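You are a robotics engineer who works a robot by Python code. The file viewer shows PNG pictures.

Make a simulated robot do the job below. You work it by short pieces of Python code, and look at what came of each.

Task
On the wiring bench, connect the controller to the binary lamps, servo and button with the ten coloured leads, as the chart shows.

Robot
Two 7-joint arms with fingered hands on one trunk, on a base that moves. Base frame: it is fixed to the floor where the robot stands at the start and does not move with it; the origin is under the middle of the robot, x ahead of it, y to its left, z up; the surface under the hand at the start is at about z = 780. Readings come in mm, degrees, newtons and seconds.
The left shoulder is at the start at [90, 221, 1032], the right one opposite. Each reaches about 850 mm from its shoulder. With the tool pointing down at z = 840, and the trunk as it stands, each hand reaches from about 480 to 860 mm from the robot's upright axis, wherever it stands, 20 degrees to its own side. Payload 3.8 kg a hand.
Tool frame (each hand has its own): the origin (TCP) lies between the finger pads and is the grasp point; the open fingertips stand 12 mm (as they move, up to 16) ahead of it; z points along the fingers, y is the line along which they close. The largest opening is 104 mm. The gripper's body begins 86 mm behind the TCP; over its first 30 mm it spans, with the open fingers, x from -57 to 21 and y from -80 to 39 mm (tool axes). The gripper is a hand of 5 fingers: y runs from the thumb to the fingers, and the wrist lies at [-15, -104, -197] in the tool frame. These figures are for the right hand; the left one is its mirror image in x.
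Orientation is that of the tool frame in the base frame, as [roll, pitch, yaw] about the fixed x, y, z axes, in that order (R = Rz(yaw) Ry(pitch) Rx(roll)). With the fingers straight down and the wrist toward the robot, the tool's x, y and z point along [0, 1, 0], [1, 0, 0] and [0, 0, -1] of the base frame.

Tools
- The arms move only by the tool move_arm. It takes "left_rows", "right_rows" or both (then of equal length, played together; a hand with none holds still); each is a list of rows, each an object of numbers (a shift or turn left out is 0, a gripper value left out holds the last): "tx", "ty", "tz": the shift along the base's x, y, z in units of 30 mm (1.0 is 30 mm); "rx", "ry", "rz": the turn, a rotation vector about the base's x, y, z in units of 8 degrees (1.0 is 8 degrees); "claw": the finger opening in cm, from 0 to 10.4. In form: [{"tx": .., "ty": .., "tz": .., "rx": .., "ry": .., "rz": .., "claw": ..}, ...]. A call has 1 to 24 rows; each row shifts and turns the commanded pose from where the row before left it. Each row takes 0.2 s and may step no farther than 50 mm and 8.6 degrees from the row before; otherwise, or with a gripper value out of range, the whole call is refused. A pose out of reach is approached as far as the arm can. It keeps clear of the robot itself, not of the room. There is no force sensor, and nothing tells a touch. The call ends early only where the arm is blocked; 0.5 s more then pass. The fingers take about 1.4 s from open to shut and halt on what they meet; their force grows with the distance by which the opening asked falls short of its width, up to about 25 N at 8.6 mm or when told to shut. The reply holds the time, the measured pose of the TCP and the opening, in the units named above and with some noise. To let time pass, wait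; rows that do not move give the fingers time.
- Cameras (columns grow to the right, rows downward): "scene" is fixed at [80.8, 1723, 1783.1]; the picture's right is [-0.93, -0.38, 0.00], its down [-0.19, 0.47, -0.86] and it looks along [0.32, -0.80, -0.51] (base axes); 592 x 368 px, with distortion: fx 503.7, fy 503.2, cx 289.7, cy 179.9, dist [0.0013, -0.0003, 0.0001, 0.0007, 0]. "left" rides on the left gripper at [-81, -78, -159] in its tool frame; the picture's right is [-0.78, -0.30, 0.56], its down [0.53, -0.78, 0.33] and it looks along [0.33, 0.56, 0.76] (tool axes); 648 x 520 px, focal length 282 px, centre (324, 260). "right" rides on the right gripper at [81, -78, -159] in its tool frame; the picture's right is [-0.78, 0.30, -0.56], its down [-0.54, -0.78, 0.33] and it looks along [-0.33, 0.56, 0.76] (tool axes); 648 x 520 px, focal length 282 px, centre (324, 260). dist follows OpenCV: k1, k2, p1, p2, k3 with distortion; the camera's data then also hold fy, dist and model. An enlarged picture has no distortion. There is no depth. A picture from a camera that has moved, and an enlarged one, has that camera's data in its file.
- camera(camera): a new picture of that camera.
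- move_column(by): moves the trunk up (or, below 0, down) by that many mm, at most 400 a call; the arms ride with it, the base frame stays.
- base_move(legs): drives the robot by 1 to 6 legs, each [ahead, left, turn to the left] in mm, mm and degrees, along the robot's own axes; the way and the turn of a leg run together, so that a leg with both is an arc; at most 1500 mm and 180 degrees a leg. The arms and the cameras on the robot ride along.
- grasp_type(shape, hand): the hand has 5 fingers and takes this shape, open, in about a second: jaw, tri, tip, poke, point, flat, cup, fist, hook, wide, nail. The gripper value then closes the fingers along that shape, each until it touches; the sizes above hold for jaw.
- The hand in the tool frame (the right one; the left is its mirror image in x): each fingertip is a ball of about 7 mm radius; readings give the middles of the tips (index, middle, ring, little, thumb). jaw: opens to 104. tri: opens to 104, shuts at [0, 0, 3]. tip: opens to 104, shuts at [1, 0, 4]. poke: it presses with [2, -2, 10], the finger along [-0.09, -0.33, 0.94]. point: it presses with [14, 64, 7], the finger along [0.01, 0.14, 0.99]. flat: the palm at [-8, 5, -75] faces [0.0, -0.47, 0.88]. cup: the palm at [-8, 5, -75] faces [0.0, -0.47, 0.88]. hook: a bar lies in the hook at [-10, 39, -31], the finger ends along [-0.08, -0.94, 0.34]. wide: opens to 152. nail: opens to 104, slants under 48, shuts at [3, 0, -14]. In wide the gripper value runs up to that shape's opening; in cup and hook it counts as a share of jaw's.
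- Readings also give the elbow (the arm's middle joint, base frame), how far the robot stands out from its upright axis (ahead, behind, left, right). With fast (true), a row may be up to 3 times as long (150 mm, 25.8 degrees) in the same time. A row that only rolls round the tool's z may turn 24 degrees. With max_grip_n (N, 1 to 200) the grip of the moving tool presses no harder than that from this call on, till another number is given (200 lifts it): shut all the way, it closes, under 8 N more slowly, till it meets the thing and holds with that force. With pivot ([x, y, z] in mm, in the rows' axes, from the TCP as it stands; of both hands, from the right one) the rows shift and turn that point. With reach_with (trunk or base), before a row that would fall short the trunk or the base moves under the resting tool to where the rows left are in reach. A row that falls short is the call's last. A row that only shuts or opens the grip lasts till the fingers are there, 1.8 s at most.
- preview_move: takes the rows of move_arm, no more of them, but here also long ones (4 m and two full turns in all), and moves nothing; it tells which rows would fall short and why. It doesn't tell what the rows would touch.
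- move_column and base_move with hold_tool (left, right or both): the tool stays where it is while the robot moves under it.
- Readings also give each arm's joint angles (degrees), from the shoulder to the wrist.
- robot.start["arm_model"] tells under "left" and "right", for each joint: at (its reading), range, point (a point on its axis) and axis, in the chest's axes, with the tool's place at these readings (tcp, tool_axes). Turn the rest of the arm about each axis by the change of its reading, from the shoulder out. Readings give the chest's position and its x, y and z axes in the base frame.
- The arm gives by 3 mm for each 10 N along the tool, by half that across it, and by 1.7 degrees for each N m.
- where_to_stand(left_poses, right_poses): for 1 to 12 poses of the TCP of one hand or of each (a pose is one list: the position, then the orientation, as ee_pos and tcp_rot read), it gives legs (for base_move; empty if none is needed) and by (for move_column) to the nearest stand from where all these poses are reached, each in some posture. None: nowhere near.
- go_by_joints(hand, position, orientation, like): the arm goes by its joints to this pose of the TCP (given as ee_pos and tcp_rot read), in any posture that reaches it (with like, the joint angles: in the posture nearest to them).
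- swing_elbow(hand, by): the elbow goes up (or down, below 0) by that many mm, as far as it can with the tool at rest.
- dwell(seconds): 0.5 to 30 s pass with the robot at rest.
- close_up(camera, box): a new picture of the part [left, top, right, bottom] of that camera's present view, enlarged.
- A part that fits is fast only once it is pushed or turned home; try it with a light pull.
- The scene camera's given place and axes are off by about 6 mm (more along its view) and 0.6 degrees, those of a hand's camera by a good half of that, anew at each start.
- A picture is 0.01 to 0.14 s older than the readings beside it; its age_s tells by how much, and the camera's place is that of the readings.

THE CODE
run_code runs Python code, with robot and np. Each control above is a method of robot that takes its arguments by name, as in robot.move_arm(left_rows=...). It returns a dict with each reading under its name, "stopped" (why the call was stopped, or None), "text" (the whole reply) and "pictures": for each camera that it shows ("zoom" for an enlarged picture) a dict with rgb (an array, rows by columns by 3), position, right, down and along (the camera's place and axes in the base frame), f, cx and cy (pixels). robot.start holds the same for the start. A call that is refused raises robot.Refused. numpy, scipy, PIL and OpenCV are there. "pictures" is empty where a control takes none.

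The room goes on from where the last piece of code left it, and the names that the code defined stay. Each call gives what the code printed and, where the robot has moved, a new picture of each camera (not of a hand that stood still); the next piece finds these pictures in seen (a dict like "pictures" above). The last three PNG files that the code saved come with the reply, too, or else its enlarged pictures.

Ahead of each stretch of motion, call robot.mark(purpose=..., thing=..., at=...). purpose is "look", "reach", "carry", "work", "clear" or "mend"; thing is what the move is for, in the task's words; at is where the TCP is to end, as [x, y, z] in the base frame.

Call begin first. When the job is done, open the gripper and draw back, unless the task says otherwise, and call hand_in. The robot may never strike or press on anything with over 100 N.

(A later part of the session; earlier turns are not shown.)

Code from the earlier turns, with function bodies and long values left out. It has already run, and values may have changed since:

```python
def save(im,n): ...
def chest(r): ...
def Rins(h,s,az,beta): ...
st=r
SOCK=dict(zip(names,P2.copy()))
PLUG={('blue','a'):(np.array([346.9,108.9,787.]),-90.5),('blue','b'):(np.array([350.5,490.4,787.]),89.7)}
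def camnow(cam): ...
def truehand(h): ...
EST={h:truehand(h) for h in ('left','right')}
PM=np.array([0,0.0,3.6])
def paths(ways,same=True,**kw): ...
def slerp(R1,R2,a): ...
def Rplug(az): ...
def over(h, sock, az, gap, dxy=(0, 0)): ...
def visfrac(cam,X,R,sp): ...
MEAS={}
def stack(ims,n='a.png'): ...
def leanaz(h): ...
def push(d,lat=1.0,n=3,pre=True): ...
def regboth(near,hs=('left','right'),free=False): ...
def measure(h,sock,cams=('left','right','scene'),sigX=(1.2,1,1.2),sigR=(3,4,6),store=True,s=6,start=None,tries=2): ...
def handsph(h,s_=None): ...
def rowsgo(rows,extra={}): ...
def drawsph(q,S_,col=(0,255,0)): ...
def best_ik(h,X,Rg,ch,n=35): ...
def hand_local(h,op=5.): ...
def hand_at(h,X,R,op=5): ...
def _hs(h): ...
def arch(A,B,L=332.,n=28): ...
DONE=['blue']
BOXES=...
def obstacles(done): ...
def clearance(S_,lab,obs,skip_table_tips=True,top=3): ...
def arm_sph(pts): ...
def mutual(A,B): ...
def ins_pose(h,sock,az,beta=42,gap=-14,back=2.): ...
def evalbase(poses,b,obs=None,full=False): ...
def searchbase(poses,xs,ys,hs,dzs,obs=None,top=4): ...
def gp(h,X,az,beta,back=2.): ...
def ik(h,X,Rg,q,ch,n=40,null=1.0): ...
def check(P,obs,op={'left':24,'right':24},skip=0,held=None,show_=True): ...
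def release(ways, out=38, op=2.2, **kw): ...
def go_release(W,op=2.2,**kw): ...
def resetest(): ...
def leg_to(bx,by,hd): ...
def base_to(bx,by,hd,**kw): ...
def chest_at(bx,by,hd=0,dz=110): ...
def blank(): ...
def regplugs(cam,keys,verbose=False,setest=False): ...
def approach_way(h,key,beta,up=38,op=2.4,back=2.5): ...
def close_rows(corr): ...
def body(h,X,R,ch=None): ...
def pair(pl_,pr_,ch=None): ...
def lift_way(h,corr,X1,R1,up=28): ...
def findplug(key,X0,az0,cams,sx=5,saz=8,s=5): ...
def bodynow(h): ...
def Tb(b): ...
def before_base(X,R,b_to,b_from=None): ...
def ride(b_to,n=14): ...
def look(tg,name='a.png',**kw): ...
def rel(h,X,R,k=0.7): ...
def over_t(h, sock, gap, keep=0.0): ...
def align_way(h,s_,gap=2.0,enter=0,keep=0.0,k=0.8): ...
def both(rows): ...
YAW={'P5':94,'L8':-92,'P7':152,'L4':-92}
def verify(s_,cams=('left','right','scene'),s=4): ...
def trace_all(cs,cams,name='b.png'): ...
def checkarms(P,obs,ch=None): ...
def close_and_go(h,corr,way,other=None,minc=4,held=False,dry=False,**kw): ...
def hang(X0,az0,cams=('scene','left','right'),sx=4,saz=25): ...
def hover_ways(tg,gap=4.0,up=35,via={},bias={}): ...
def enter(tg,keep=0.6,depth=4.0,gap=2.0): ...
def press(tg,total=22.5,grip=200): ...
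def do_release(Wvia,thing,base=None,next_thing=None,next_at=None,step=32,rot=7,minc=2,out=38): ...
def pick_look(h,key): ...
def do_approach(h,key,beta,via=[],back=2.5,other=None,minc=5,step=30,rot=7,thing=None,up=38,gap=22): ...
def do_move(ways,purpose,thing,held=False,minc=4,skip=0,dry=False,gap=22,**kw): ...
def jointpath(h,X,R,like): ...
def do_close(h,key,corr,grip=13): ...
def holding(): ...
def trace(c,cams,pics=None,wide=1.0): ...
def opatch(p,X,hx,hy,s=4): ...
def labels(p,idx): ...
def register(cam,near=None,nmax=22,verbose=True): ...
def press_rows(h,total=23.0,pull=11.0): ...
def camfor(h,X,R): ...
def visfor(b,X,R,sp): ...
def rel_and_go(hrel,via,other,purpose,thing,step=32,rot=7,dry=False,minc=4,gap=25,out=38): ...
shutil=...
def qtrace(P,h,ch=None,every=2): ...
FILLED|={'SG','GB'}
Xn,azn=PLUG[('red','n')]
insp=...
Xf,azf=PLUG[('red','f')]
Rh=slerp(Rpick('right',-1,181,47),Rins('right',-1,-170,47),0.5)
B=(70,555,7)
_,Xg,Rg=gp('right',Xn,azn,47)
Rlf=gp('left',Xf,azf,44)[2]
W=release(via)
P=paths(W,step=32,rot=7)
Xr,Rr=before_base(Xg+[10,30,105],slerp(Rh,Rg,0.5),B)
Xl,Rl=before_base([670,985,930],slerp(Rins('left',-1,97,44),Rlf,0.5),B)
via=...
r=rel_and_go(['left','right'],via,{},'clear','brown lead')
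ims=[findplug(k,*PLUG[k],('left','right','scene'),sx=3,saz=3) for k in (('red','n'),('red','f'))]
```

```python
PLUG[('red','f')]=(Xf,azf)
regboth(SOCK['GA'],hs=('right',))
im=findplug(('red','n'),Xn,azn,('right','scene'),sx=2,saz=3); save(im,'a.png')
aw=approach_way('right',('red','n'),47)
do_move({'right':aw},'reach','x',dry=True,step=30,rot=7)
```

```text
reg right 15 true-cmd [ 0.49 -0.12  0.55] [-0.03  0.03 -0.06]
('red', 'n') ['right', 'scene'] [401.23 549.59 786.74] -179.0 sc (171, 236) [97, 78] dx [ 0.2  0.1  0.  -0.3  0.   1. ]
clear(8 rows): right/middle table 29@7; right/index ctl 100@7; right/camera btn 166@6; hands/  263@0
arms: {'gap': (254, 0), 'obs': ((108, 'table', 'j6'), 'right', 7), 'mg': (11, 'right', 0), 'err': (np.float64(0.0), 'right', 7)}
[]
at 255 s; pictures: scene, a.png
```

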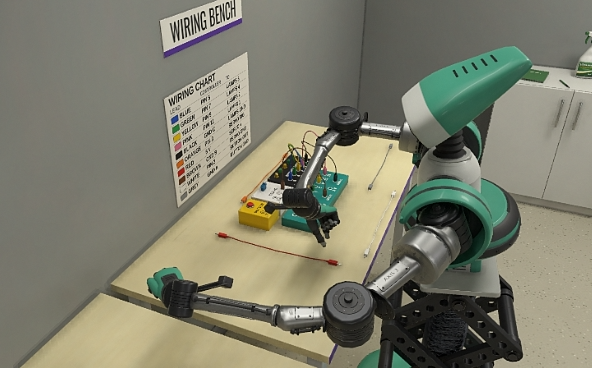

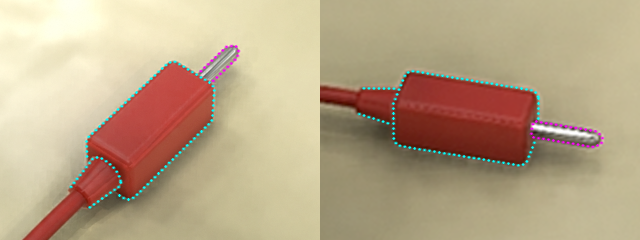

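```python
corr=do_approach('right',('red','n'),47)
if corr is not None and np.abs(corr).max()<2.5:
    shutil.copy('a.png','b.png')
    ok=do_close('right',('red','n'),corr); print(ok)
```

```text
clear(8 rows): right/middle table 29@7; right/index ctl 100@7; right/camera btn 166@6; hands/  263@0
arms: {'gap': (254, 0), 'obs': ((108, 'table', 'j6'), 'right', 7), 'mg': (11, 'right', 0), 'err': (np.float64(0.0), 'right', 7)}
left cmd [668.6 990.1 928.1] meas-cmd [ 0.4 -3.9  2.1] [ 0.2 -0.1  0. ] open 22.5 q [ 74  59 -65  63 128 -52 -66] elb [ 225 1040 1096]
right cmd [406.2 549.7 791.9] meas-cmd [ 0.1 -2.3  1. ] [ 0.2 -0.2  0. ] open 25.3 q [  90    6 -116   74  -67  111  -30] elb [ 435  375 1100]
right ('red', 'n') ball-plug: up 3.6 side 2.4 back 2.7 sc (71, 82) dx [-0.3 -1.7 -1.6 -0.2  0.5 -0.1]
corr [-0.23  2.35 -2.11]
left cmd [668.6 990.1 928.1] meas-cmd [ 0.3 -4.   2.2] [ 0.2 -0.1  0. ] open 22.5 q [ 74  59 -65  63 128 -52 -66] elb [ 225 1040 1096]
right cmd [406.  552.  789.8] meas-cmd [ 1.  -3.1  1.3] [ 0.1 -0.2 -0. ] open 7.5 q [  89    6 -116   74  -67  111  -30] elb [ 435  380 1099]
held? tips [-0.1 13.4  5. ] [  0.3 -11.3   3.2] sc (59, 73) dx [ 0.1 -0.1 -1.1  0.1  0.1 -1.8]
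True
at 258 s; pictures: scene, right, b.png, a.png
```

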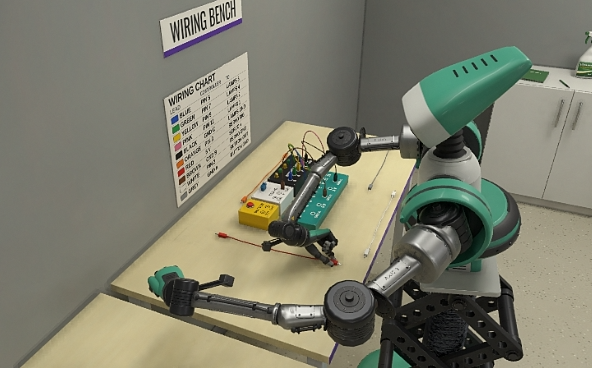

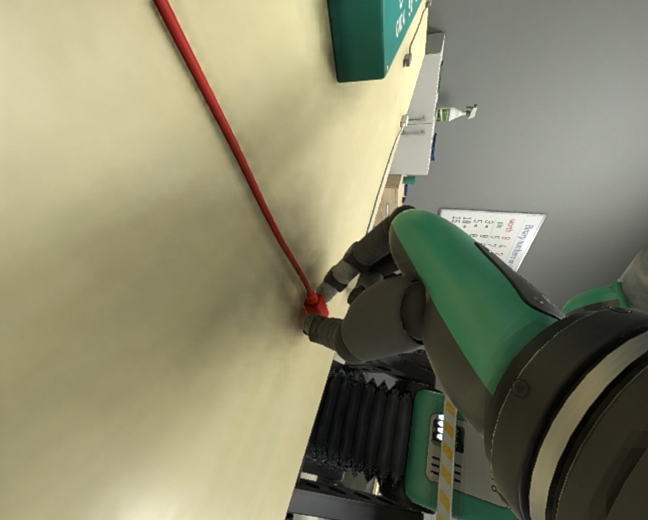

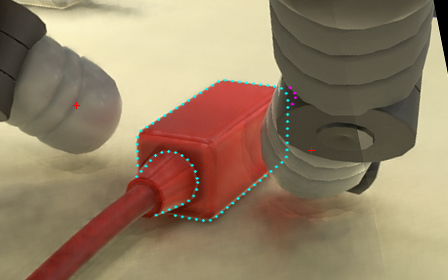

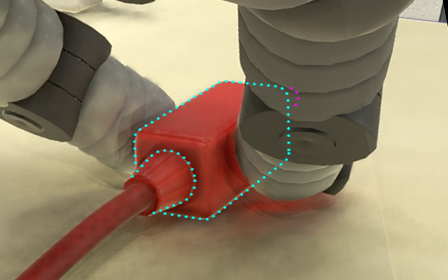

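```python
Rh=slerp(EST['right'][1],Rins('right',-1,-170,47),0.6)
aw=approach_way('left',('red','f'),44,up=45)
W={'left':[(np.array([735,720,900.]),slerp(EST['left'][1],aw[0][1],0.7)),aw[0]],'right':lift_way('right',np.zeros(3),[478,470,890],Rh)}
r=do_move(W,'reach','red lead plug',step=34,rot=7,dry=True)
P=paths(W,step=34,rot=7); qtrace(P,'right',every=3); qtrace(P,'left',every=3)
```

```text
clear(15 rows): right/middle table 32@0; left/index btn 54@14; left/middle table 73@14; right/index ctl 74@12; left/index BUTTON 81@14; hands/  107@12; right/camera btn 168@0
arms: {'gap': (99, 12), 'obs': ((111, 'table', 'j6'), 'right', 0), 'mg': (9, 'right', 0), 'err': (np.float64(0.0), 'right', 14)}
[]
0 [  95    2 -124   74  -59  106  -33] 9 0.0 [ 436.  395. 1126.]
3 [ 104    3 -128   81  -55  102  -31] 13 0.0 [ 438.  390. 1168.]
6 [ 111   10 -126   95  -64   96  -21] 19 0.0 [ 437.  355. 1205.]
9 [ 116   16 -125  107  -74   94  -10] 21 0.0 [ 430.  322. 1232.]
12 [ 121   21 -125  118  -85   93    1] 22 0.0 [ 420.  294. 1251.]
14 [ 123   24 -126  123  -91   93    6] 21 0.0 [ 415.  282. 1257.]
0 [ 65  56 -50  64 116 -55 -64] 48 0.0 [ 229. 1032. 1071.]
3 [ 58  48 -43  74  99 -51 -64] 64 0.0 [ 246. 1007. 1038.]
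6 [ 64  41 -54  78  91 -44 -66] 64 0.0 [ 278.  981. 1038.]
9 [ 71  31 -68  73  86 -36 -69] 54 0.0 [ 319.  940. 1047.]
12 [ 75  16 -78  59  86 -28 -76] 39 0.0 [ 355.  869. 1050.]
14 [ 76   6 -81  48  90 -26 -85] 29 0.0 [ 366.  818. 1050.]
at 258 s; pictures: scene
```

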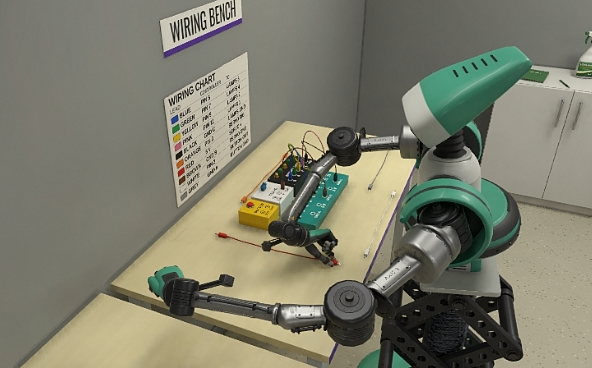

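```python
r=do_move(W,'reach','red lead plug',step=34,rot=7)
if r is not None:
    im=findplug(('red','f'),*PLUG[('red','f')],('left','scene'),sx=6,saz=10)
    save(im,'a.png'); f=np.array(st['right_fingertips']); print(f[0],f[4])
```

```text
clear(15 rows): right/middle table 32@0; left/index btn 54@14; left/middle table 73@14; right/index ctl 74@12; left/index BUTTON 81@14; hands/  107@12; right/camera btn 168@0
arms: {'gap': (99, 12), 'obs': ((111, 'table', 'j6'), 'right', 0), 'mg': (9, 'right', 0), 'err': (np.float64(0.0), 'right', 14)}
left cmd [778.3 554.2 835.8] meas-cmd [ 1.4 -2.7  0.8] [ 0.  -0.3 -0.1] open 21.3 q [ 76   5 -82  47  92 -25 -85] elb [ 368  817 1055]
right cmd [478. 470. 890.] meas-cmd [ 1.6 -2.7 -0.6] [-0.   0.2 -0.1] open 8.9 q [ 121   26 -124  123  -93   95    5] elb [ 417  271 1247]
('red', 'f') ['left', 'scene'] [798.14 551.7  784.65] 13.9 sc (98, 232) [93, 13] dx [  2.2  -2.8  14.7 -13.2  -0.2   0.2]
[ 0.9 12.   3.9] [  0.5 -10.9   3.4]
at 262 s; pictures: scene, right, left, a.png
```

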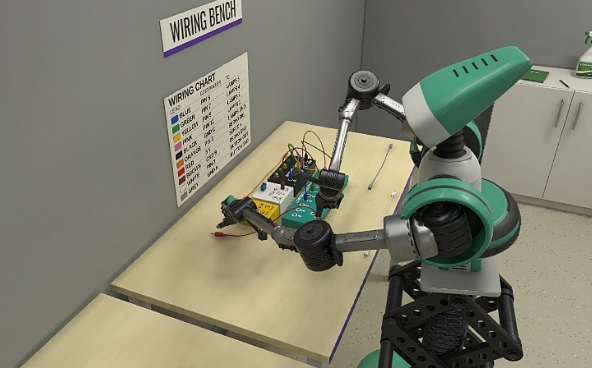

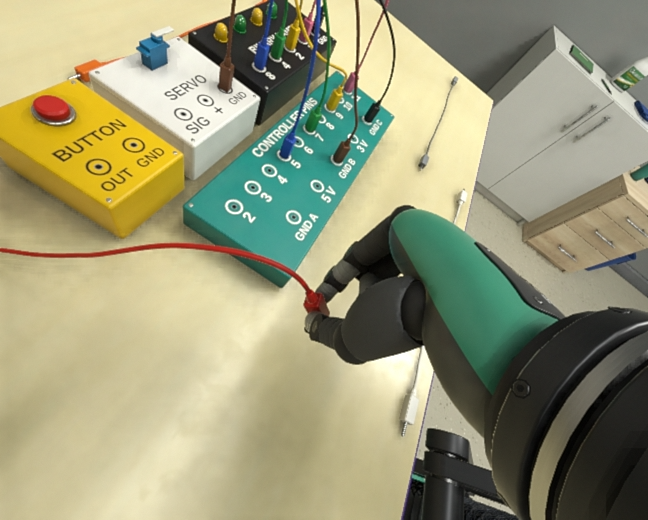

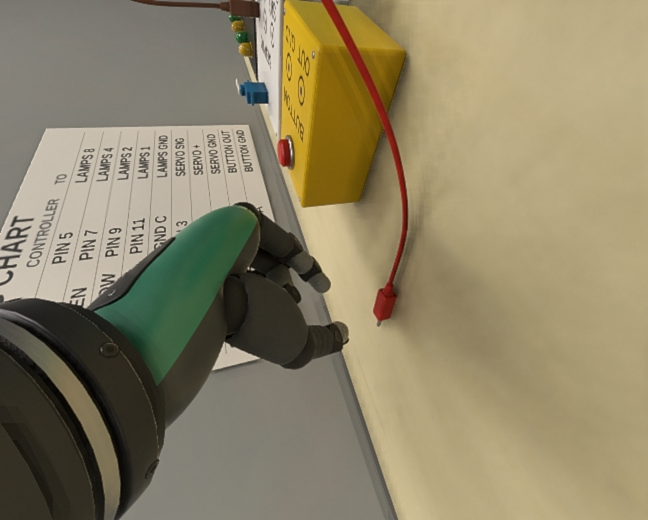

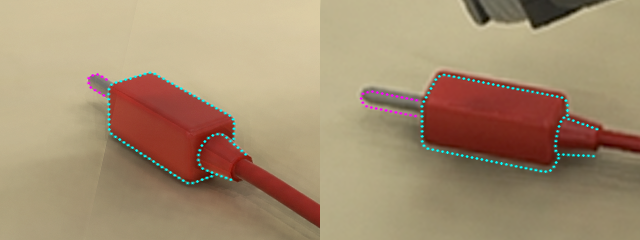

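```python
try: regboth(SOCK['OUT'],hs=('left','right'))
except Exception as e: print(e)
im=findplug(('red','f'),*PLUG[('red','f')],('left','scene'),sx=2.5,saz=4); save(im,'a.png')
aw=approach_way('left',('red','f'),44,up=28)
do_move({'left':aw},'reach','x',dry=True,step=30,rot=7); qtrace(paths({'left':aw},step=30,rot=7),'left')
```

```text
reg left 1 true-cmd [ 2.4  -3.    2.18] [-0.02 -0.32 -0.06]
 reg right 22 true-cmd [ 1.13 -2.9   0.38] [ 0.09  0.23 -0.06]
('red', 'f') ['left', 'scene'] [797.95 551.97 786.54] 13.9 sc (115, 233) [94, 58] dx [ 0.4  0.3 -0.1  0.1 -0.1  0.1]
clear(7 rows): left/middle table 29@6; left/index btn 31@5; left/palm BUTTON 58@6; hands/  106@1
arms: {'gap': (87, 5), 'obs': ((101, 'table', 'j6'), 'left', 6), 'mg': (19, 'left', 6), 'err': (np.float64(0.0), 'left', 6)}
[]
0 [ 77   4 -86  46  88 -23 -77] 27 0.0 [ 368.  812. 1056.]
2 [ 78  -1 -92  40  68 -18 -48] 22 0.0 [ 370.  783. 1057.]
4 [ 76  -3 -90  36  71 -17 -55] 20 0.0 [ 366.  772. 1048.]
6 [ 75  -4 -89  34  73 -16 -58] 19 0.0 [ 364.  767. 1044.]
at 262 s; pictures: scene, a.png
```

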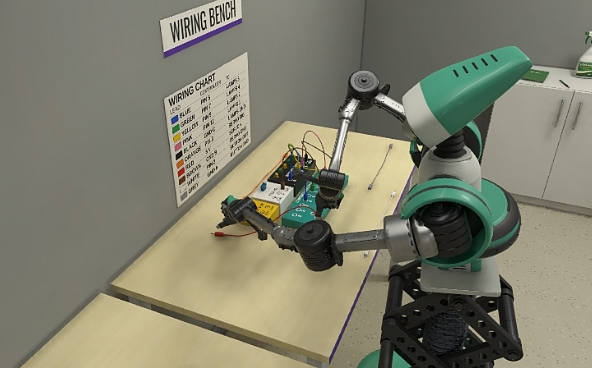

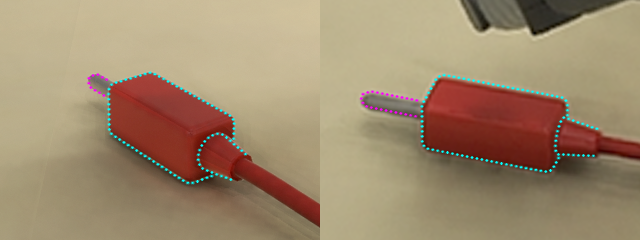

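```python
EST['left']=(EST['left'][0]+[2,-2.7,1.5],EST['left'][1]); EST['right']=(EST['right'][0]+[1.1,-2.8,0.3],EST['right'][1])
corr=do_approach('left',('red','f'),44,up=28)
if corr is not None and np.abs(corr).max()<2.5:
    shutil.copy('a.png','b.png')
    ok=do_close('left',('red','f'),corr); print(ok)
```

```text
clear(7 rows): left/middle table 29@6; left/index btn 31@5; left/palm BUTTON 58@6; hands/  106@1
arms: {'gap': (87, 5), 'obs': ((101, 'table', 'j6'), 'left', 6), 'mg': (19, 'left', 6), 'err': (np.float64(0.0), 'left', 6)}
left cmd [793.  550.7 791.8] meas-cmd [-1.1  0.4  1.5] [-0.  -0.2  0.1] open 21.3 q [ 76  -3 -94  36  72 -15 -52] elb [ 368  772 1050]
left ('red', 'f') ball-plug: up 4.8 side -0.1 back 1.8 sc (70, 85) dx [ 0.6  0.8 -1.6 -0.   0.1  0.1]
corr [-0.72 -0.12 -3.3 ]
at 264 s; pictures: scene, left, a.png
```

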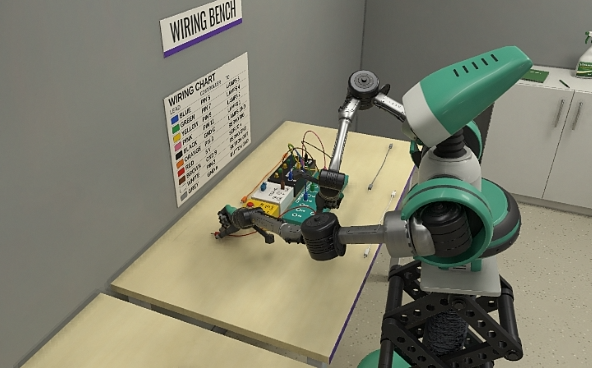

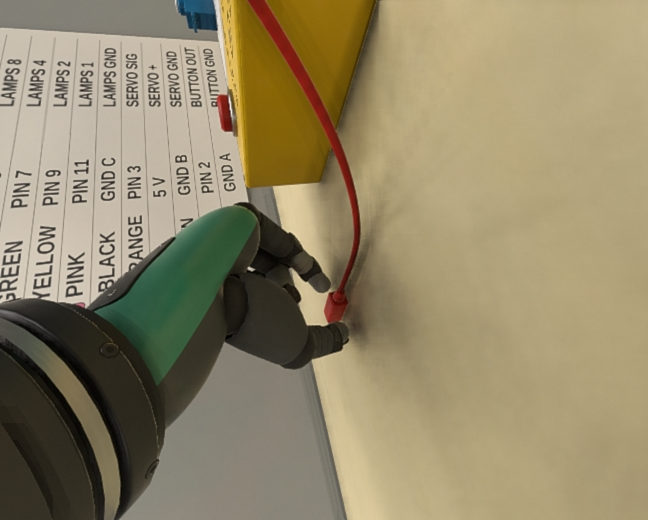

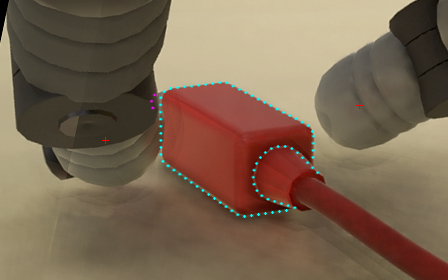

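```python
ok=do_close('left',('red','f'),corr*[1,1,0.95]); print(ok)
```

```text
left cmd [792.3 550.6 788.7] meas-cmd [-1.3 -0.5  2.6] [-0.  -0.3  0.1] open 6.4 q [ 76  -3 -94  36  72 -15 -51] elb [ 368  772 1047]
held? tips [-0.4 11.   4.4] [  0.4 -11.3   2.3] sc (55, 74) dx [ 0.3  0.1 -0.2 -1.3  0.9  3.9]
True
at 265 s; pictures: scene, left, a.png
```

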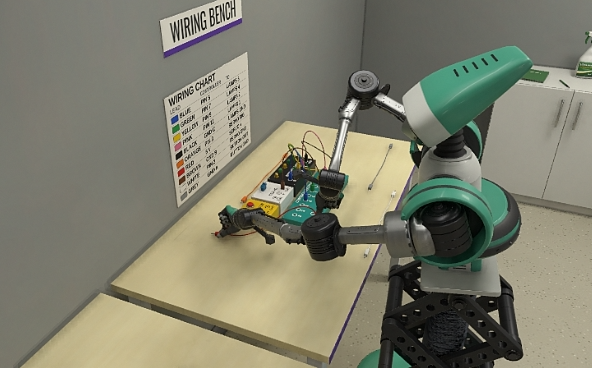

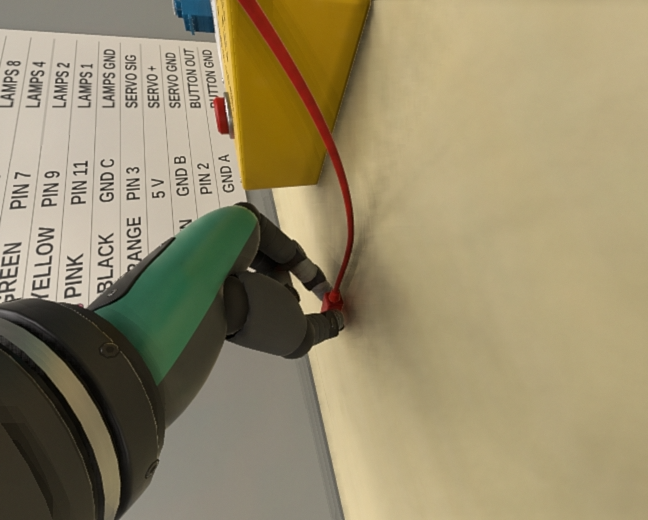

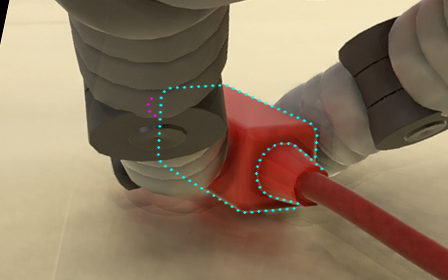

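```python
obs=obstacles(DONE)
for b in [(0,400,6.6),(0,400,3),(-20,400,3),(0,420,0),(20,380,3)]:
    print(b,evalbase(insp,(*b,110),obs))
B=(-5,400,3)
TG={'left':('S+',92),'right':('5V',-170)}
Xl,Rl=over('left','S+',92,6); Xr,Rr=over('right','5V',-170,6)
Xl1,Rl1=before_base([683,385,935],Rl,B); Xr1,Rr1=before_base([480,335,905],Rr,B); print(Xl1,Xr1)
R0l=EST['left'][1]
W={'left':[(EST['left'][0]+[-6,0,30],slerp(R0l,Rl1,0.05),None,2.2),(np.array([770,570,885.]),slerp(R0l,Rl1,0.4)),(Xl1,Rl1)],'right':[(Xr1,Rr1)]}
do_move(W,'carry','red lead',held=True,dry=True,step=28,rot=7)
P=paths(W,step=28,rot=7); qtrace(P,'right',every=4); qtrace(P,'left',every=3)
print([round(np.linalg.norm(a[0]-b[0])) for a,b in zip(P['left'],P['right'])])
blank()
```

```text
(0, 400, 6.6) (17, [(22, 101), (27, 127), (17, 110), (17, 201)])
(0, 400, 3) (18, [(30, 101), (34, 127), (18, 110), (19, 201)])
(-20, 400, 3) (19, [(23, 101), (30, 127), (19, 110), (20, 201)])
(0, 420, 0) (18, [(32, 101), (36, 127), (18, 110), (20, 201)])
(20, 380, 3) (17, [(37, 101), (41, 127), (17, 110), (18, 201)])
[762.75 596.23 935.  ] [563.96 531.5  905.  ]
clear(20 rows): span/  -10@0; left plug/plug table 3@0; left/index btn 32@0; left/middle table 32@0; left/palm BUTTON 59@0; right plug/plug ctl 72@0; right/index ctl 74@0
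arms: {'gap': (85, 9), 'obs': ((105, 'table', 'j6'), 'left', 0), 'mg': (17, 'right', 19), 'err': (np.float64(0.0), 'right', 19)}
[]
0 [ 122   25 -125  123  -93   94    6] 21 0.0 [ 416.  278. 1253.]
4 [ 122   22 -126  123  -98   93   12] 21 0.0 [ 419.  293. 1256.]
8 [ 121   19 -127  122 -104   94   17] 20 0.0 [ 422.  308. 1255.]
12 [ 121   16 -128  121 -110   95   22] 19 0.0 [ 425.  325. 1252.]
16 [ 119   12 -129  119 -116   96   27] 18 0.0 [ 428.  341. 1246.]
19 [ 118   10 -130  117 -120   97   30] 17 0.0 [ 429.  352. 1241.]
0 [ 76  -3 -93  36  71 -16 -51] 20 0.0 [ 367.  774. 1050.]
3 [ 78   3 -87  48  60 -23 -29] 26 0.0 [ 370.  808. 1059.]
6 [ 79   9 -83  55  58 -28  -9] 32 0.0 [ 370.  834. 1067.]
9 [ 81  13 -81  60  60 -31   9] 36 0.0 [ 368.  855. 1076.]
12 [ 81  15 -81  62  63 -32  27] 38 0.0 [ 365.  868. 1080.]
15 [ 81  18 -80  64  64 -33  45] 41 0.0 [ 361.  883. 1082.]
18 [ 81  21 -79  67  65 -34  64] 44 0.0 [ 356.  897. 1082.]
19 [ 81  22 -79  68  65 -34  68] 45 0.0 [ 355.  900. 1083.]
[334, 324, 313, 304, 296, 287, 279, 271, 264, 258, 253, 248, 243, 238, 233, 228, 223, 218, 214, 211]
at 265 s; pictures: scene, a.png
```

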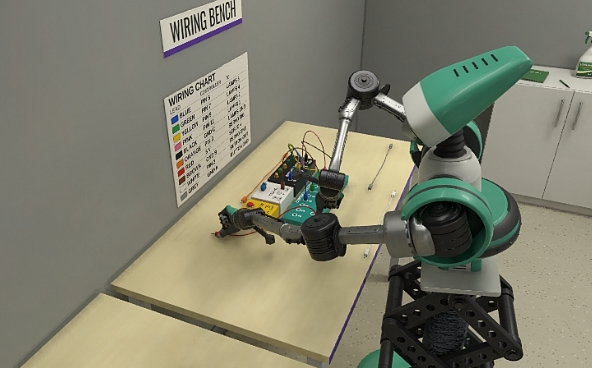

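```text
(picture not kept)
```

```python
r=do_move(W,'carry','red lead',held=True,minc=2,step=28,rot=7)
if r is not None and holding():
    o=check(ride(B),obstacles(DONE),held=True)
    if min(a[1][0] for a in o if a[0][0]!='span')>15:
        robot.mark(purpose='carry',thing='red lead',at=[683,385,935]); base_to(*B); holding()
        regboth(SOCK['P3'])
        for h in EST: EST[h]=truehand(h)
        look(TG,sigX=(2,2,2),sigR=(8,8,10))
```

```text
clear(20 rows): span/  -10@0; left plug/plug table 3@0; left/index btn 32@0; left/middle table 32@0; left/palm BUTTON 59@0; right plug/plug ctl 72@0; right/index ctl 74@0
arms: {'gap': (85, 9), 'obs': ((105, 'table', 'j6'), 'left', 0), 'mg': (17, 'right', 19), 'err': (np.float64(0.0), 'right', 19)}
left cmd [762.8 596.2 935. ] meas-cmd [-2.2  1.5  0.6] [0.1 0.3 0.1] open 7.7 q [ 70  18 -61  68  55 -42  60] elb [ 342  884 1040]
right cmd [564.  531.5 905. ] meas-cmd [0.4 0.6 0.6] [-0.  -0.1 -0. ] open 11.8 q [ 116   11 -129  117 -121   99   29] elb [ 431  346 1235]
tip gaps {'left': 22.3, 'right': 22.4}
clear(14 rows): right plug/plug ctl 57@7; left plug/plug BUTTON 58@9; left plug/plug btn 66@8; left plug/plug srv 67@13; left/index BUTTON 73@10; right/index ctl 80@6; left/index servo 83@13
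base [-8.1, 401.5, 2.8] L [678. 384. 936.] R [476. 334. 906.] t 271.4
tip gaps {'left': 22.3, 'right': 21.9}
 reg left 6 14 [2.82 0.25 1.02 0.05 0.47 0.12] rms 1.75 label mean [0.16 0.17]
 reg left 20 true-cmd [ 3.95  3.31 -0.21] [-0.14  0.47  0.17]
 reg right 16 true-cmd [ 2.83  3.07 -0.37] [-0.1   0.   -0.08]
 reg left 20 true-cmd [0. 0. 0.] [0. 0. 0.]
 reg right 16 true-cmd [0. 0. 0.] [0. 0. 0.]
left S+ ['left', 'right'] TIP [-0.87 73.24 65.77] tilt [-0.19  0.87] | sc (117, 156) [58, 66] sd [0.17 0.37] dx [-0.1  0.4  1.8  0.4 -0.5 -1.9]
right 5V ['right', 'scene'] TIP [-50.91  36.94  57.66] tilt [-0.24 -1.87] | sc (95, 155) [66, 36] sd [0.21 0.48] dx [ 0.2  1.1  1.2 -1.7 -0.6  0.3]
at 272 s; pictures: scene, right, left, a.png
```

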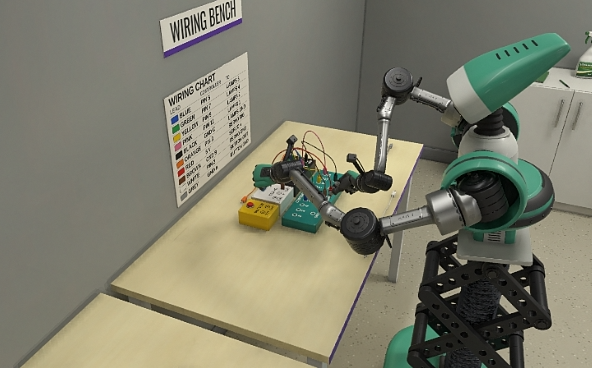

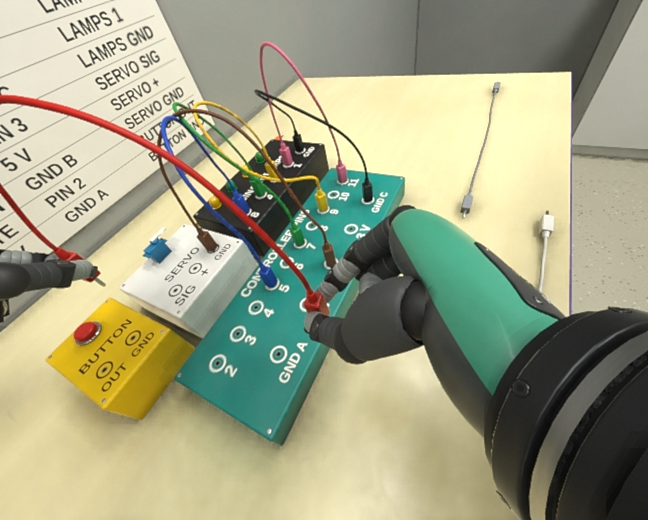

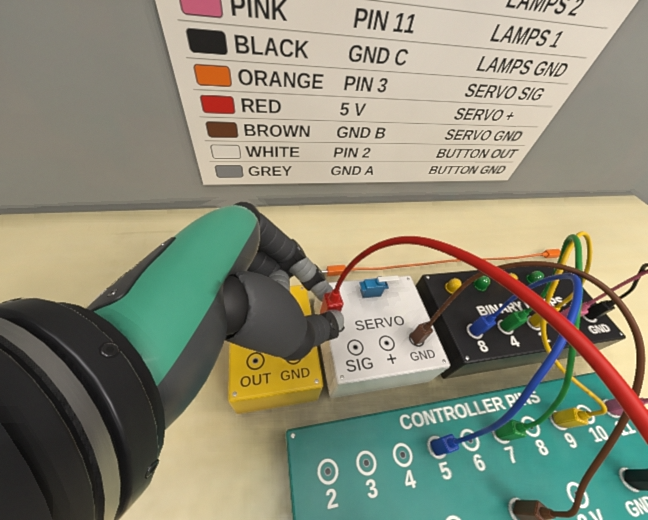

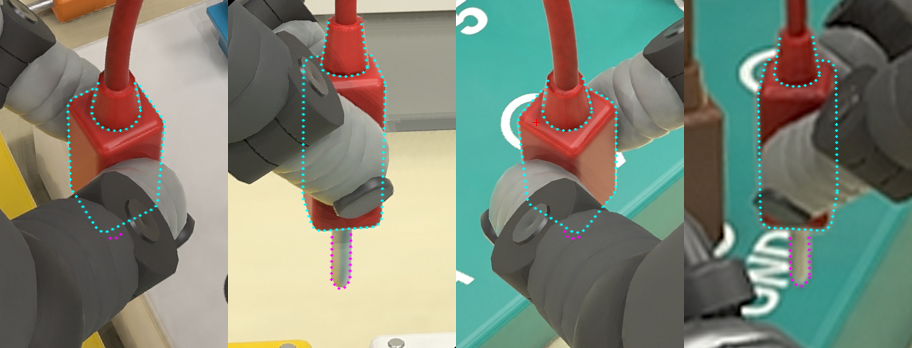

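```python
W=hover_ways(TG,gap=6,up=28)
r=do_move(W,'carry','red lead',held=True,minc=2,step=24,rot=7)
if r is not None and holding(): look(TG,sigX=(1.5,1.5,1.5),sigR=(6,6,8))
```

```text
clear(9 rows): left plug/plug srv 5@8; right plug/plug ctl 5@8; left plug/plug plug SG 20@7; cord/cord cord blue 22@8; left/thumb plug SG 25@8; left/index servo 27@7; right/index cord brown 27@8
arms: {'gap': (66, 4), 'obs': ((103, 'cord blue', 'j6'), 'left', 8), 'mg': (17, 'right', 0), 'err': (np.float64(0.0), 'right', 8)}
left cmd [682.9 314.6 876. ] meas-cmd [-1.6  0.4 -0.3] [ 0.1 -0.3  0.2] open 8.8 q [ 68   5 -63  52  52 -34  57] elb [ 290  633 1032]
right cmd [530.  298.6 854.4] meas-cmd [ 0.6  1.1 -0.6] [ 0.  -0.1  0.2] open 7.5 q [ 109   17 -134  109 -134   91   26] elb [ 335  133 1198]
tip gaps {'left': 23.2, 'right': 23.3}
 reg left 19 true-cmd [-2.83 -0.49  0.41] [ 0.1  -0.16  0.16]
 reg right 18 true-cmd [0.74 0.47 0.04] [ 0.08 -0.16  0.1 ]
left S+ ['left', 'right'] TIP [-2.04 -0.54  7.11] tilt [ 0.17 -0.1 ] | sc (97, 139) [57, 52] sd [0.31 0.57] dx [ 0.  -0.7 -0.7 -0.   0.2  0.8]
right 5V ['right', 'scene'] TIP [1.16 1.74 5.39] tilt [-0.42  3.26] | sc (62, 160) [59, 2] sd [0.51 0.82] dx [ 0.5  0.4  0.7  3.2  0.  -1.1]
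at 275 s; pictures: scene, right, left, a.png
```

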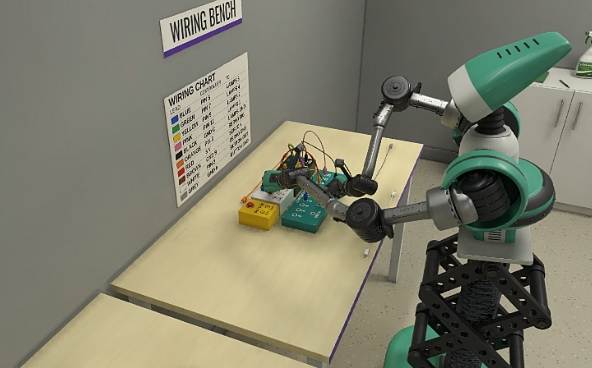

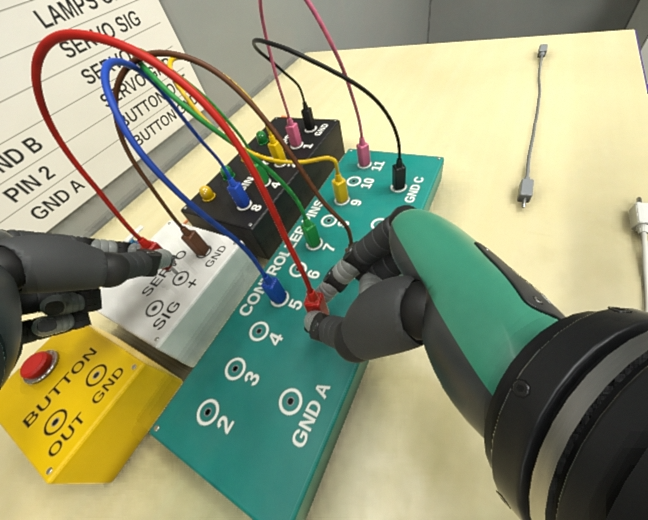

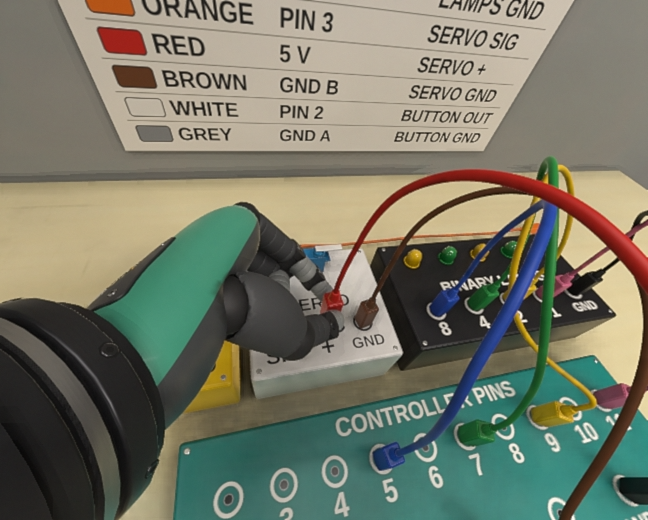

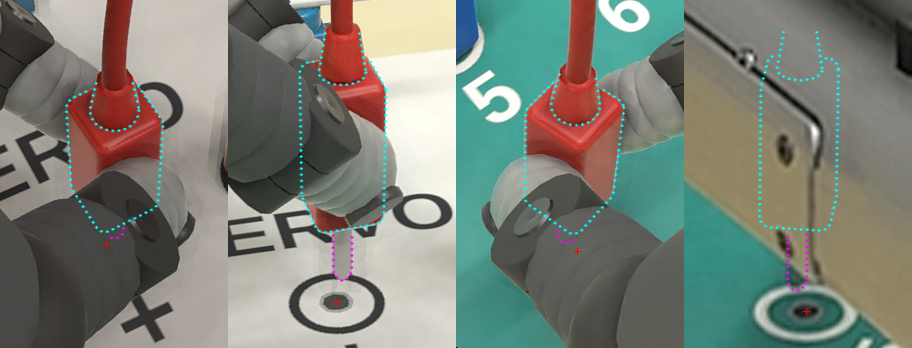

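```python
TGL={'left':('S+',92)}; TGR={'right':('5V',-170)}
look(TGL,sigX=(1.2,1.2,1.2),sigR=(4,4,6))
enter(TGL,keep=0.5,depth=3.8)
```

```text
reg left 19 true-cmd [-2.83 -0.49  0.41] [ 0.1  -0.16  0.16]
 reg right 18 true-cmd [0.74 0.47 0.04] [ 0.08 -0.16  0.1 ]
left S+ ['left', 'right'] TIP [-2.07 -0.43  7.12] tilt [0.13 0.08] | sc (95, 141) [50, 57] sd [0.32 0.56] dx [-0.   0.  -0.  -0.  -0.2  0.4]
left cmd [684.7 315.  865.1] meas-cmd [-3.6 -1.8 -0.3] [ 0.2 -0.3  0.1] open 8.9 q [ 68   4 -64  51  53 -32  56] elb [ 288  633 1025]
 reg left 16 true-cmd [-3.36 -1.58  0.59] [ 0.1  -0.26  0.17]
 reg right 19 true-cmd [-0.04  0.45 -1.12] [ 0.07 -0.09  0.11]
left S+ ['left', 'right'] TIP [-0.38  0.07 -3.94] tilt [0.41 2.49] | sc (95, 137) [59, 52] sd [0.37 0.59] dx [-0.  -0.3  0.4  0.3 -2.4 -0.4]
at 277 s; pictures: scene, left, a.png
```

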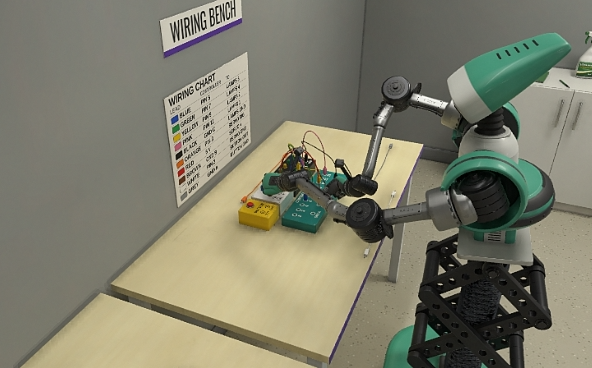

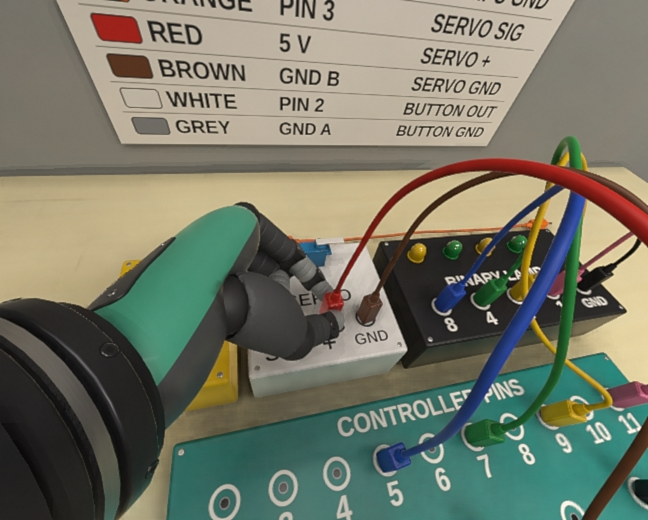

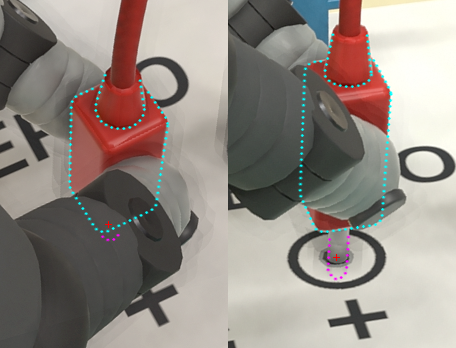

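```python
t,R=truehand('left'); c=clearance(*hand_at('left',t-[0,0,13],R,6),obstacles(DONE),top=6); print(c)
if c[0][0]>3: press(TGL)
```

```text
[(7, 'srv', 'thumb'), (11, 'btn', 'little'), (21, 'plug SG', 'thumb'), (24, 'servo', 'index'), (33, 'cord brown', 'thumb'), (40, 'BUTTON', 'little')]
left cmd [684.9 315.8 854. ] meas-cmd [-2.3 -1.1  0.9] [ 0.  -0.4 -0.4] open 7.1 q [ 67   4 -63  48  55 -31  53] elb [ 289  626 1022]
 reg left 16 true-cmd [-2.53 -1.4   1.03] [-0.03 -0.35 -0.38]
 reg right 16 true-cmd [0.25 0.11 0.33] [ 0.07 -0.18  0.07]
left S+ ['left', 'right'] TIP [ -0.54   0.24 -14.01] tilt [-1.09  0.6 ] | sc (92, 136) [48, 53] sd [0.36 0.6 ] dx [-0.2  0.4 -0.7 -1.6  1.8  3. ]
at 280 s; pictures: scene, left, a.png
```

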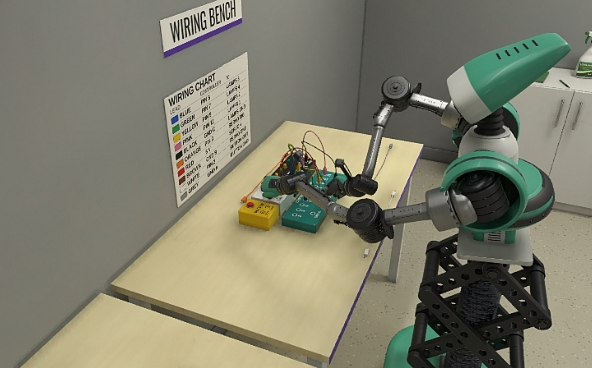

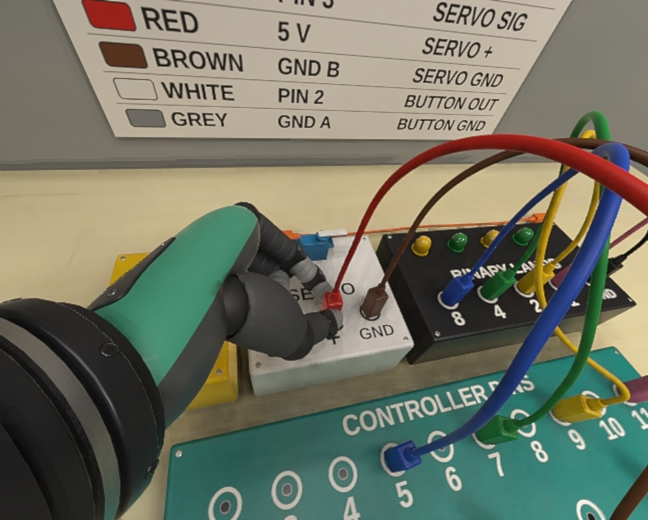

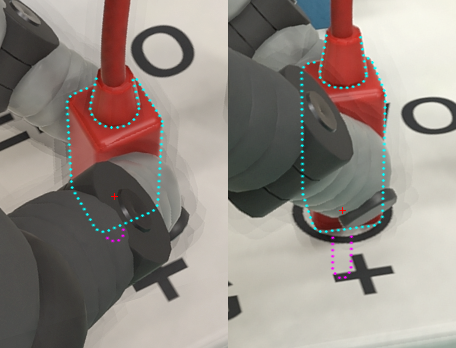

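```python
FILLED|={'S+'}; YAW['S+']=92
print(PM)
obsR=obstacles(DONE+['red'])
Xb,azb=PLUG[('orange','b')]; print(Xb,azb)
for beta in (90,100,110,115,120,125,130,136):
    _,X,R=gp('left',Xb,azb,beta,0); S_,lab=hand_at('left',X,R,24)
    o=[evalbase([('left',X,R)],(*b,110),obsR,full=True) for b in ((75,250,0),(75,330,-10),(75,150,10))]
    print(beta,clearance(S_,lab,obsR,top=5),[None if a is None else a[0][:2] for a in o])
blank()
```

```text
[0.  0.  3.6]
[816.23 326.89 786.9 ] 89.26668302823606
90 [(5, 'srv', 'thumb'), (15, 'servo', 'thumb'), (16, 'cord red', 'wrist'), (28, 'cord brown', 'camera'), (30, 'table', 'middle')] [(9, 7), (33, 7), None]
100 [(5, 'srv', 'thumb'), (18, 'servo', 'thumb'), (28, 'cord brown', 'camera'), (28, 'table', 'middle'), (36, 'btn', 'thumb')] [(22, 28), (40, 28), None]
110 [(5, 'srv', 'thumb'), (22, 'servo', 'thumb'), (24, 'table', 'ring'), (26, 'btn', 'thumb'), (32, 'BUTTON', 'palm')] [(22, 54), (44, 54), None]
115 [(5, 'srv', 'thumb'), (20, 'table', 'ring'), (21, 'btn', 'thumb'), (24, 'BUTTON', 'wrist'), (24, 'servo', 'thumb')] [(20, 54), (44, 54), None]
120 [(5, 'srv', 'thumb'), (15, 'BUTTON', 'wrist'), (16, 'btn', 'thumb'), (16, 'table', 'little'), (26, 'servo', 'thumb')] [(15, 46), (44, 46), None]
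125 [(5, 'srv', 'thumb'), (6, 'BUTTON', 'wrist'), (11, 'table', 'little'), (12, 'btn', 'thumb'), (26, 'servo', 'thumb')] [None, (43, 39), None]
130 [(-2, 'BUTTON', 'wrist'), (5, 'srv', 'thumb'), (6, 'btn', 'palm'), (6, 'table', 'little'), (27, 'servo', 'thumb')] [None, (41, 33), None]
136 [(-10, 'BUTTON', 'wrist'), (-1, 'btn', 'palm'), (-1, 'table', 'little'), (5, 'srv', 'thumb'), (27, 'servo', 'thumb')] [None, (38, 25), None]
at 280 s; pictures: a.png
```

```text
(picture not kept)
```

```python
for az in (60,75,90,105):
    X,R=ins_pose('left','SIG',az,44); print('SIG',az,clearance(*hand_at('left',X,R,22),obsR,top=4))
for az in (-160,180,160,140,120):
    X,R=ins_pose('right','P3',az,44); print('P3',az,clearance(*hand_at('right',X,R,22),obsR), [round(mutual(hand_at('right',X,R,22)[0],hand_at('left',*ins_pose('left','SIG',a,44),22)[0])) for a in (60,75,90)])
po=[gp('left',Xb,azb,108,0),gp('left',[795,690,787],90,108,0),gp('left',[795,690,787],90,44),('left',np.array([770,690,1130.]),Rins('left',-1,90,44)),('left',np.array([560,540,1160.]),Rins('left',-1,90,44)),
    ('right',np.array([560,490,865.]),Rins('right',-1,-140,44)),('right',np.array([560,490,865.]),Rins('right',-1,170,44)),
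    ('left',*ins_pose('left','SIG',80,44,-22)),('right',*ins_pose('right','P3',170,44,-22))]
for b in [(50,400,-15),(60,400,-10),(70,420,-12),(40,380,-12)]:
    print(b,[ (lambda a: None if a is None else a[0][:2])(evalbase([p],(*b,110),obsR,full=True)) for p in po])
blank()
```

```text
SIG 60 [(8, 'srv', 'index'), (9, 'btn', 'little'), (10, 'BUTTON', 'little'), (17, 'plug S+', 'index')]
SIG 75 [(8, 'srv', 'index'), (9, 'btn', 'little'), (11, 'BUTTON', 'little'), (22, 'plug S+', 'index')]
SIG 90 [(8, 'srv', 'index'), (9, 'btn', 'little'), (24, 'BUTTON', 'little'), (26, 'plug S+', 'thumb')]
SIG 105 [(8, 'srv', 'index'), (9, 'btn', 'little'), (21, 'plug S+', 'thumb'), (32, 'cord red', 'thumb')]
P3 -160 [(-6, 'cord red', 'middle'), (3, 'plug 5V', 'ring'), (8, 'ctl', 'index')] [64, 60, 44]
P3 180 [(8, 'ctl', 'index'), (16, 'cord red', 'index'), (20, 'plug 5V', 'ring')] [67, 50, 9]
P3 160 [(8, 'ctl', 'index'), (31, 'plug 5V', 'index'), (32, 'cord red', 'index')] [41, 20, -18]
P3 140 [(8, 'ctl', 'index'), (36, 'plug 5V', 'index'), (41, 'plug P5', 'index')] [9, -14, -44]
P3 120 [(8, 'ctl', 'index'), (35, 'srv', 'thumb'), (36, 'btn', 'thumb')] [-31, -65, -46]
(50, 400, -15) [(24, 48), (47, 136), (47, 77), (49, 322), (19, 322), (12, 158), None, (58, 97), (6, 102)]
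(60, 400, -10) [None, (45, 136), (48, 77), (48, 321), (20, 333), (16, 158), None, (60, 97), (11, 102)]
(70, 420, -12) [(23, 48), (55, 136), (44, 77), (51, 317), (16, 328), (17, 158), None, (57, 97), (12, 102)]
(40, 380, -12) [None, (31, 136), (42, 77), (42, 331), (24, 331), (11, 158), None, (63, 97), (5, 102)]
at 280 s; pictures: a.png
```

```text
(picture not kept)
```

```python
po=[gp('left',Xb,azb,108,0),gp('left',[795,690,787],90,44),('left',np.array([540,520,1160.]),Rins('left',-1,90,44)),
    ('right',np.array([540,460,865.]),Rins('right',-1,-130,44)),('right',np.array([540,460,865.]),Rins('right',-1,170,44)),
    ('left',*ins_pose('left','SIG',85,44,-22)),('right',*ins_pose('right','P3',170,44,-22))]
res=searchbase(po,[60,80],[380,410,440,470,500],[-22,-18,-14,-10,-6],[110],obsR,top=10)
blank()
```

```text
(-99, (60, 380, -22, 110), None)
   (-99, (60, 380, -18, 110), None)
   (-99, (60, 410, -22, 110), None)
   (-99, (60, 410, -18, 110), None)
   (-99, (60, 440, -22, 110), None)
   (-99, (80, 380, -22, 110), None)
   (-99, (80, 380, -18, 110), None)
   (-99, (80, 380, -14, 110), None)
   (-99, (80, 380, -10, 110), None)
   (-99, (80, 410, -22, 110), None)
at 280 s; pictures: a.png
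```

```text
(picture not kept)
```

```python
def table(po,bs,obs):
    for b in bs: print(b,[ (lambda a: None if a is None else a[0][0])(evalbase([p],(*b,110),obs,full=True)) for p in po])
table(po,[(60,410,-14),(80,440,-14),(80,470,-18),(80,440,-10),(80,380,-6),(80,340,0),(60,330,-4),(20,450,-5),(20,520,-10),(0,500,0)],obsR)
for lean in (170,180,-165,-150,-130,-110,-90):
    print(lean,end=' '); table([('right',np.array(X,float),Rins('right',-1,lean,44)) for X in ([540,460,865],[500,460,865],[460,460,865],[480,500,865],[560,480,900])],[(75,420,-12)],obsR)
blank()
```

```text
(60, 410, -14) [26, 45, 13, 14, None, 53, 9]
(80, 440, -14) [32, 40, 8, 11, None, 50, 13]
(80, 470, -18) [34, 37, 5, 9, 1, 49, 15]
(80, 440, -10) [9, 42, 11, 11, 3, 55, 15]
(80, 380, -6) [23, 48, 15, 16, None, 55, 11]
(80, 340, 0) [None, 39, 21, 19, None, 59, 10]
(60, 330, -4) [None, 36, 23, 18, None, 60, 6]
(20, 450, -5) [None, None, 26, 10, 8, 45, 17]
(20, 520, -10) [None, None, 24, 4, 13, 41, 21]
(0, 500, 0) [None, None, 36, 4, 15, 20, 19]
170 (75, 420, -12) [None, None, None, None, None]
180 (75, 420, -12) [3, 2, 0, None, 0]
-165 (75, 420, -12) [10, 9, 6, 3, 8]
-150 (75, 420, -12) [17, 16, 14, 10, 15]
-130 (75, 420, -12) [13, 13, 14, 15, 18]
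-110 (75, 420, -12) [None, None, None, 1, 7]
-90 (75, 420, -12) [16, 10, 3, 3, 21]
at 280 s; pictures: a.png
```

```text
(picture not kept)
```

```python
B=(75,420,-12)
_,Xgb,Rgb=gp('left',Xb,azb,108,0)
sc=camnow('scene'); Xp,Rp_=MEAS['right']['X'],MEAS['right']['R']
for Xf_,a in [([790,400,940],0.3),([790,400,940],1),([760,400,930],0.3),([790,380,910],1),([740,420,960],0.0),([790,440,900],1)]:
    X,R=before_base(Xf_,slerp(Rins('left',-1,80,44),Rgb,a),B)
    q,err,mg,pts=ik('left',X,R,np.array(st['left_joint angles'],float),chest(st),n=40,null=0.3)
    sp=np.vstack([hand_at('left',X,R,22)[0][:-2],handsph('right')]); sp2=np.vstack([sp,arm_sph(pts)[0]])
    b=camfor('left',X,R)
    print(Xf_,a,X.round(),round(err,1),round(mg),'| left cam',b['position'].round(),visfor(b,Xp,Rp_,sp),'| scene',visfor(sc,Xp,Rp_,sp2)[1:])
blank()
```

```text
[790, 400, 940] 0.3 [688. 565. 940.] 0.0 59 | left cam [ 601.  583. 1120.] ([[742, 492], [669, 488]], np.float64(0.88), [True, True, True]) | scene (np.float64(0.61), [False, False, False])
[790, 400, 940] 1 [688. 565. 940.] 0.0 55 | left cam [ 613.  517. 1119.] ([[1009, 597], [857, 555]], np.float64(0.91), [True, True, True]) | scene (np.float64(0.0), [False, False, False])
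[760, 400, 930] 0.3 [659. 558. 930.] 0.0 64 | left cam [ 572.  576. 1110.] ([[709, 444], [644, 448]], np.float64(0.82), [True, True, True]) | scene (np.float64(0.64), [True, False, False])
[790, 380, 910] 1 [694. 546. 910.] 0.0 52 | left cam [ 618.  498. 1089.] ([[1097, 660], [892, 592]], np.float64(0.88), [True, True, True]) | scene (np.float64(0.0), [False, False, False])
[740, 420, 960] 0.0 [635. 572. 960.] 0.0 61 | left cam [ 546.  618. 1134.] ([[606, 405], [565, 415]], np.float64(0.79), [True, True, True]) | scene (np.float64(0.7), [True, True, True])
[790, 440, 900] 1 [678. 604. 900.] 0.0 60 | left cam [ 602.  556. 1079.] ([[1394, 621], [1071, 558]], np.float64(0.88), [True, True, True]) | scene (np.float64(0.42), [False, False, False])
at 280 s; pictures: a.png
```

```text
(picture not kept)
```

```python
X,R=before_base([742,414,958],Rins('left',-1,81,44),B)
r=rel_and_go(['left'],{'left':[(X,R)]},{},'clear','red lead plug in SERVO +')
if r is not None:
    look(TGR,sigX=(1.5,1.5,1.5),sigR=(5,5,8)); save(verify('S+'),'b.png')
```

```text
clear(12 rows): left/index servo 21@1; left/thumb srv 25@1; left/little btn 27@1; left/ring BUTTON 59@4; hands/  86@1; left/thumb ctl 96@6; left/index table 99@7
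arms: {'gap': (75, 0), 'obs': ((105, 'cord blue', 'j6'), 'left', 0), 'mg': (28, 'left', 0), 'err': (np.float64(0.0), 'left', 11)}
13 []
left cmd [638.5 566.6 958. ] meas-cmd [-2.4 -1.2  1.3] [ 0.  -0.4 -0.3] open 23.0 q [ 63  45 -51  84  77 -46  43] elb [ 211  824 1048]
 reg left 18 true-cmd [-2.31 -0.32  1.92] [ 0.11 -0.34 -0.31]
 reg right 16 true-cmd [ 0.28  0.04 -0.14] [ 0.07 -0.15  0.06]
right 5V ['left', 'right', 'scene'] TIP [0.79 1.37 5.65] tilt [0.16 2.54] | sc (172, 263) [86, 63, 41] sd [0.1  0.26] dx [-0.1 -0.5 -0.4 -0.8  0.5  1.2]
S+ ['left', 'right'] tip [  0.    0.1 -13.9] tilt [-0.4  0.3] yaw 90 (183, 247)
at 284 s; pictures: scene, left, a.png, b.png
```

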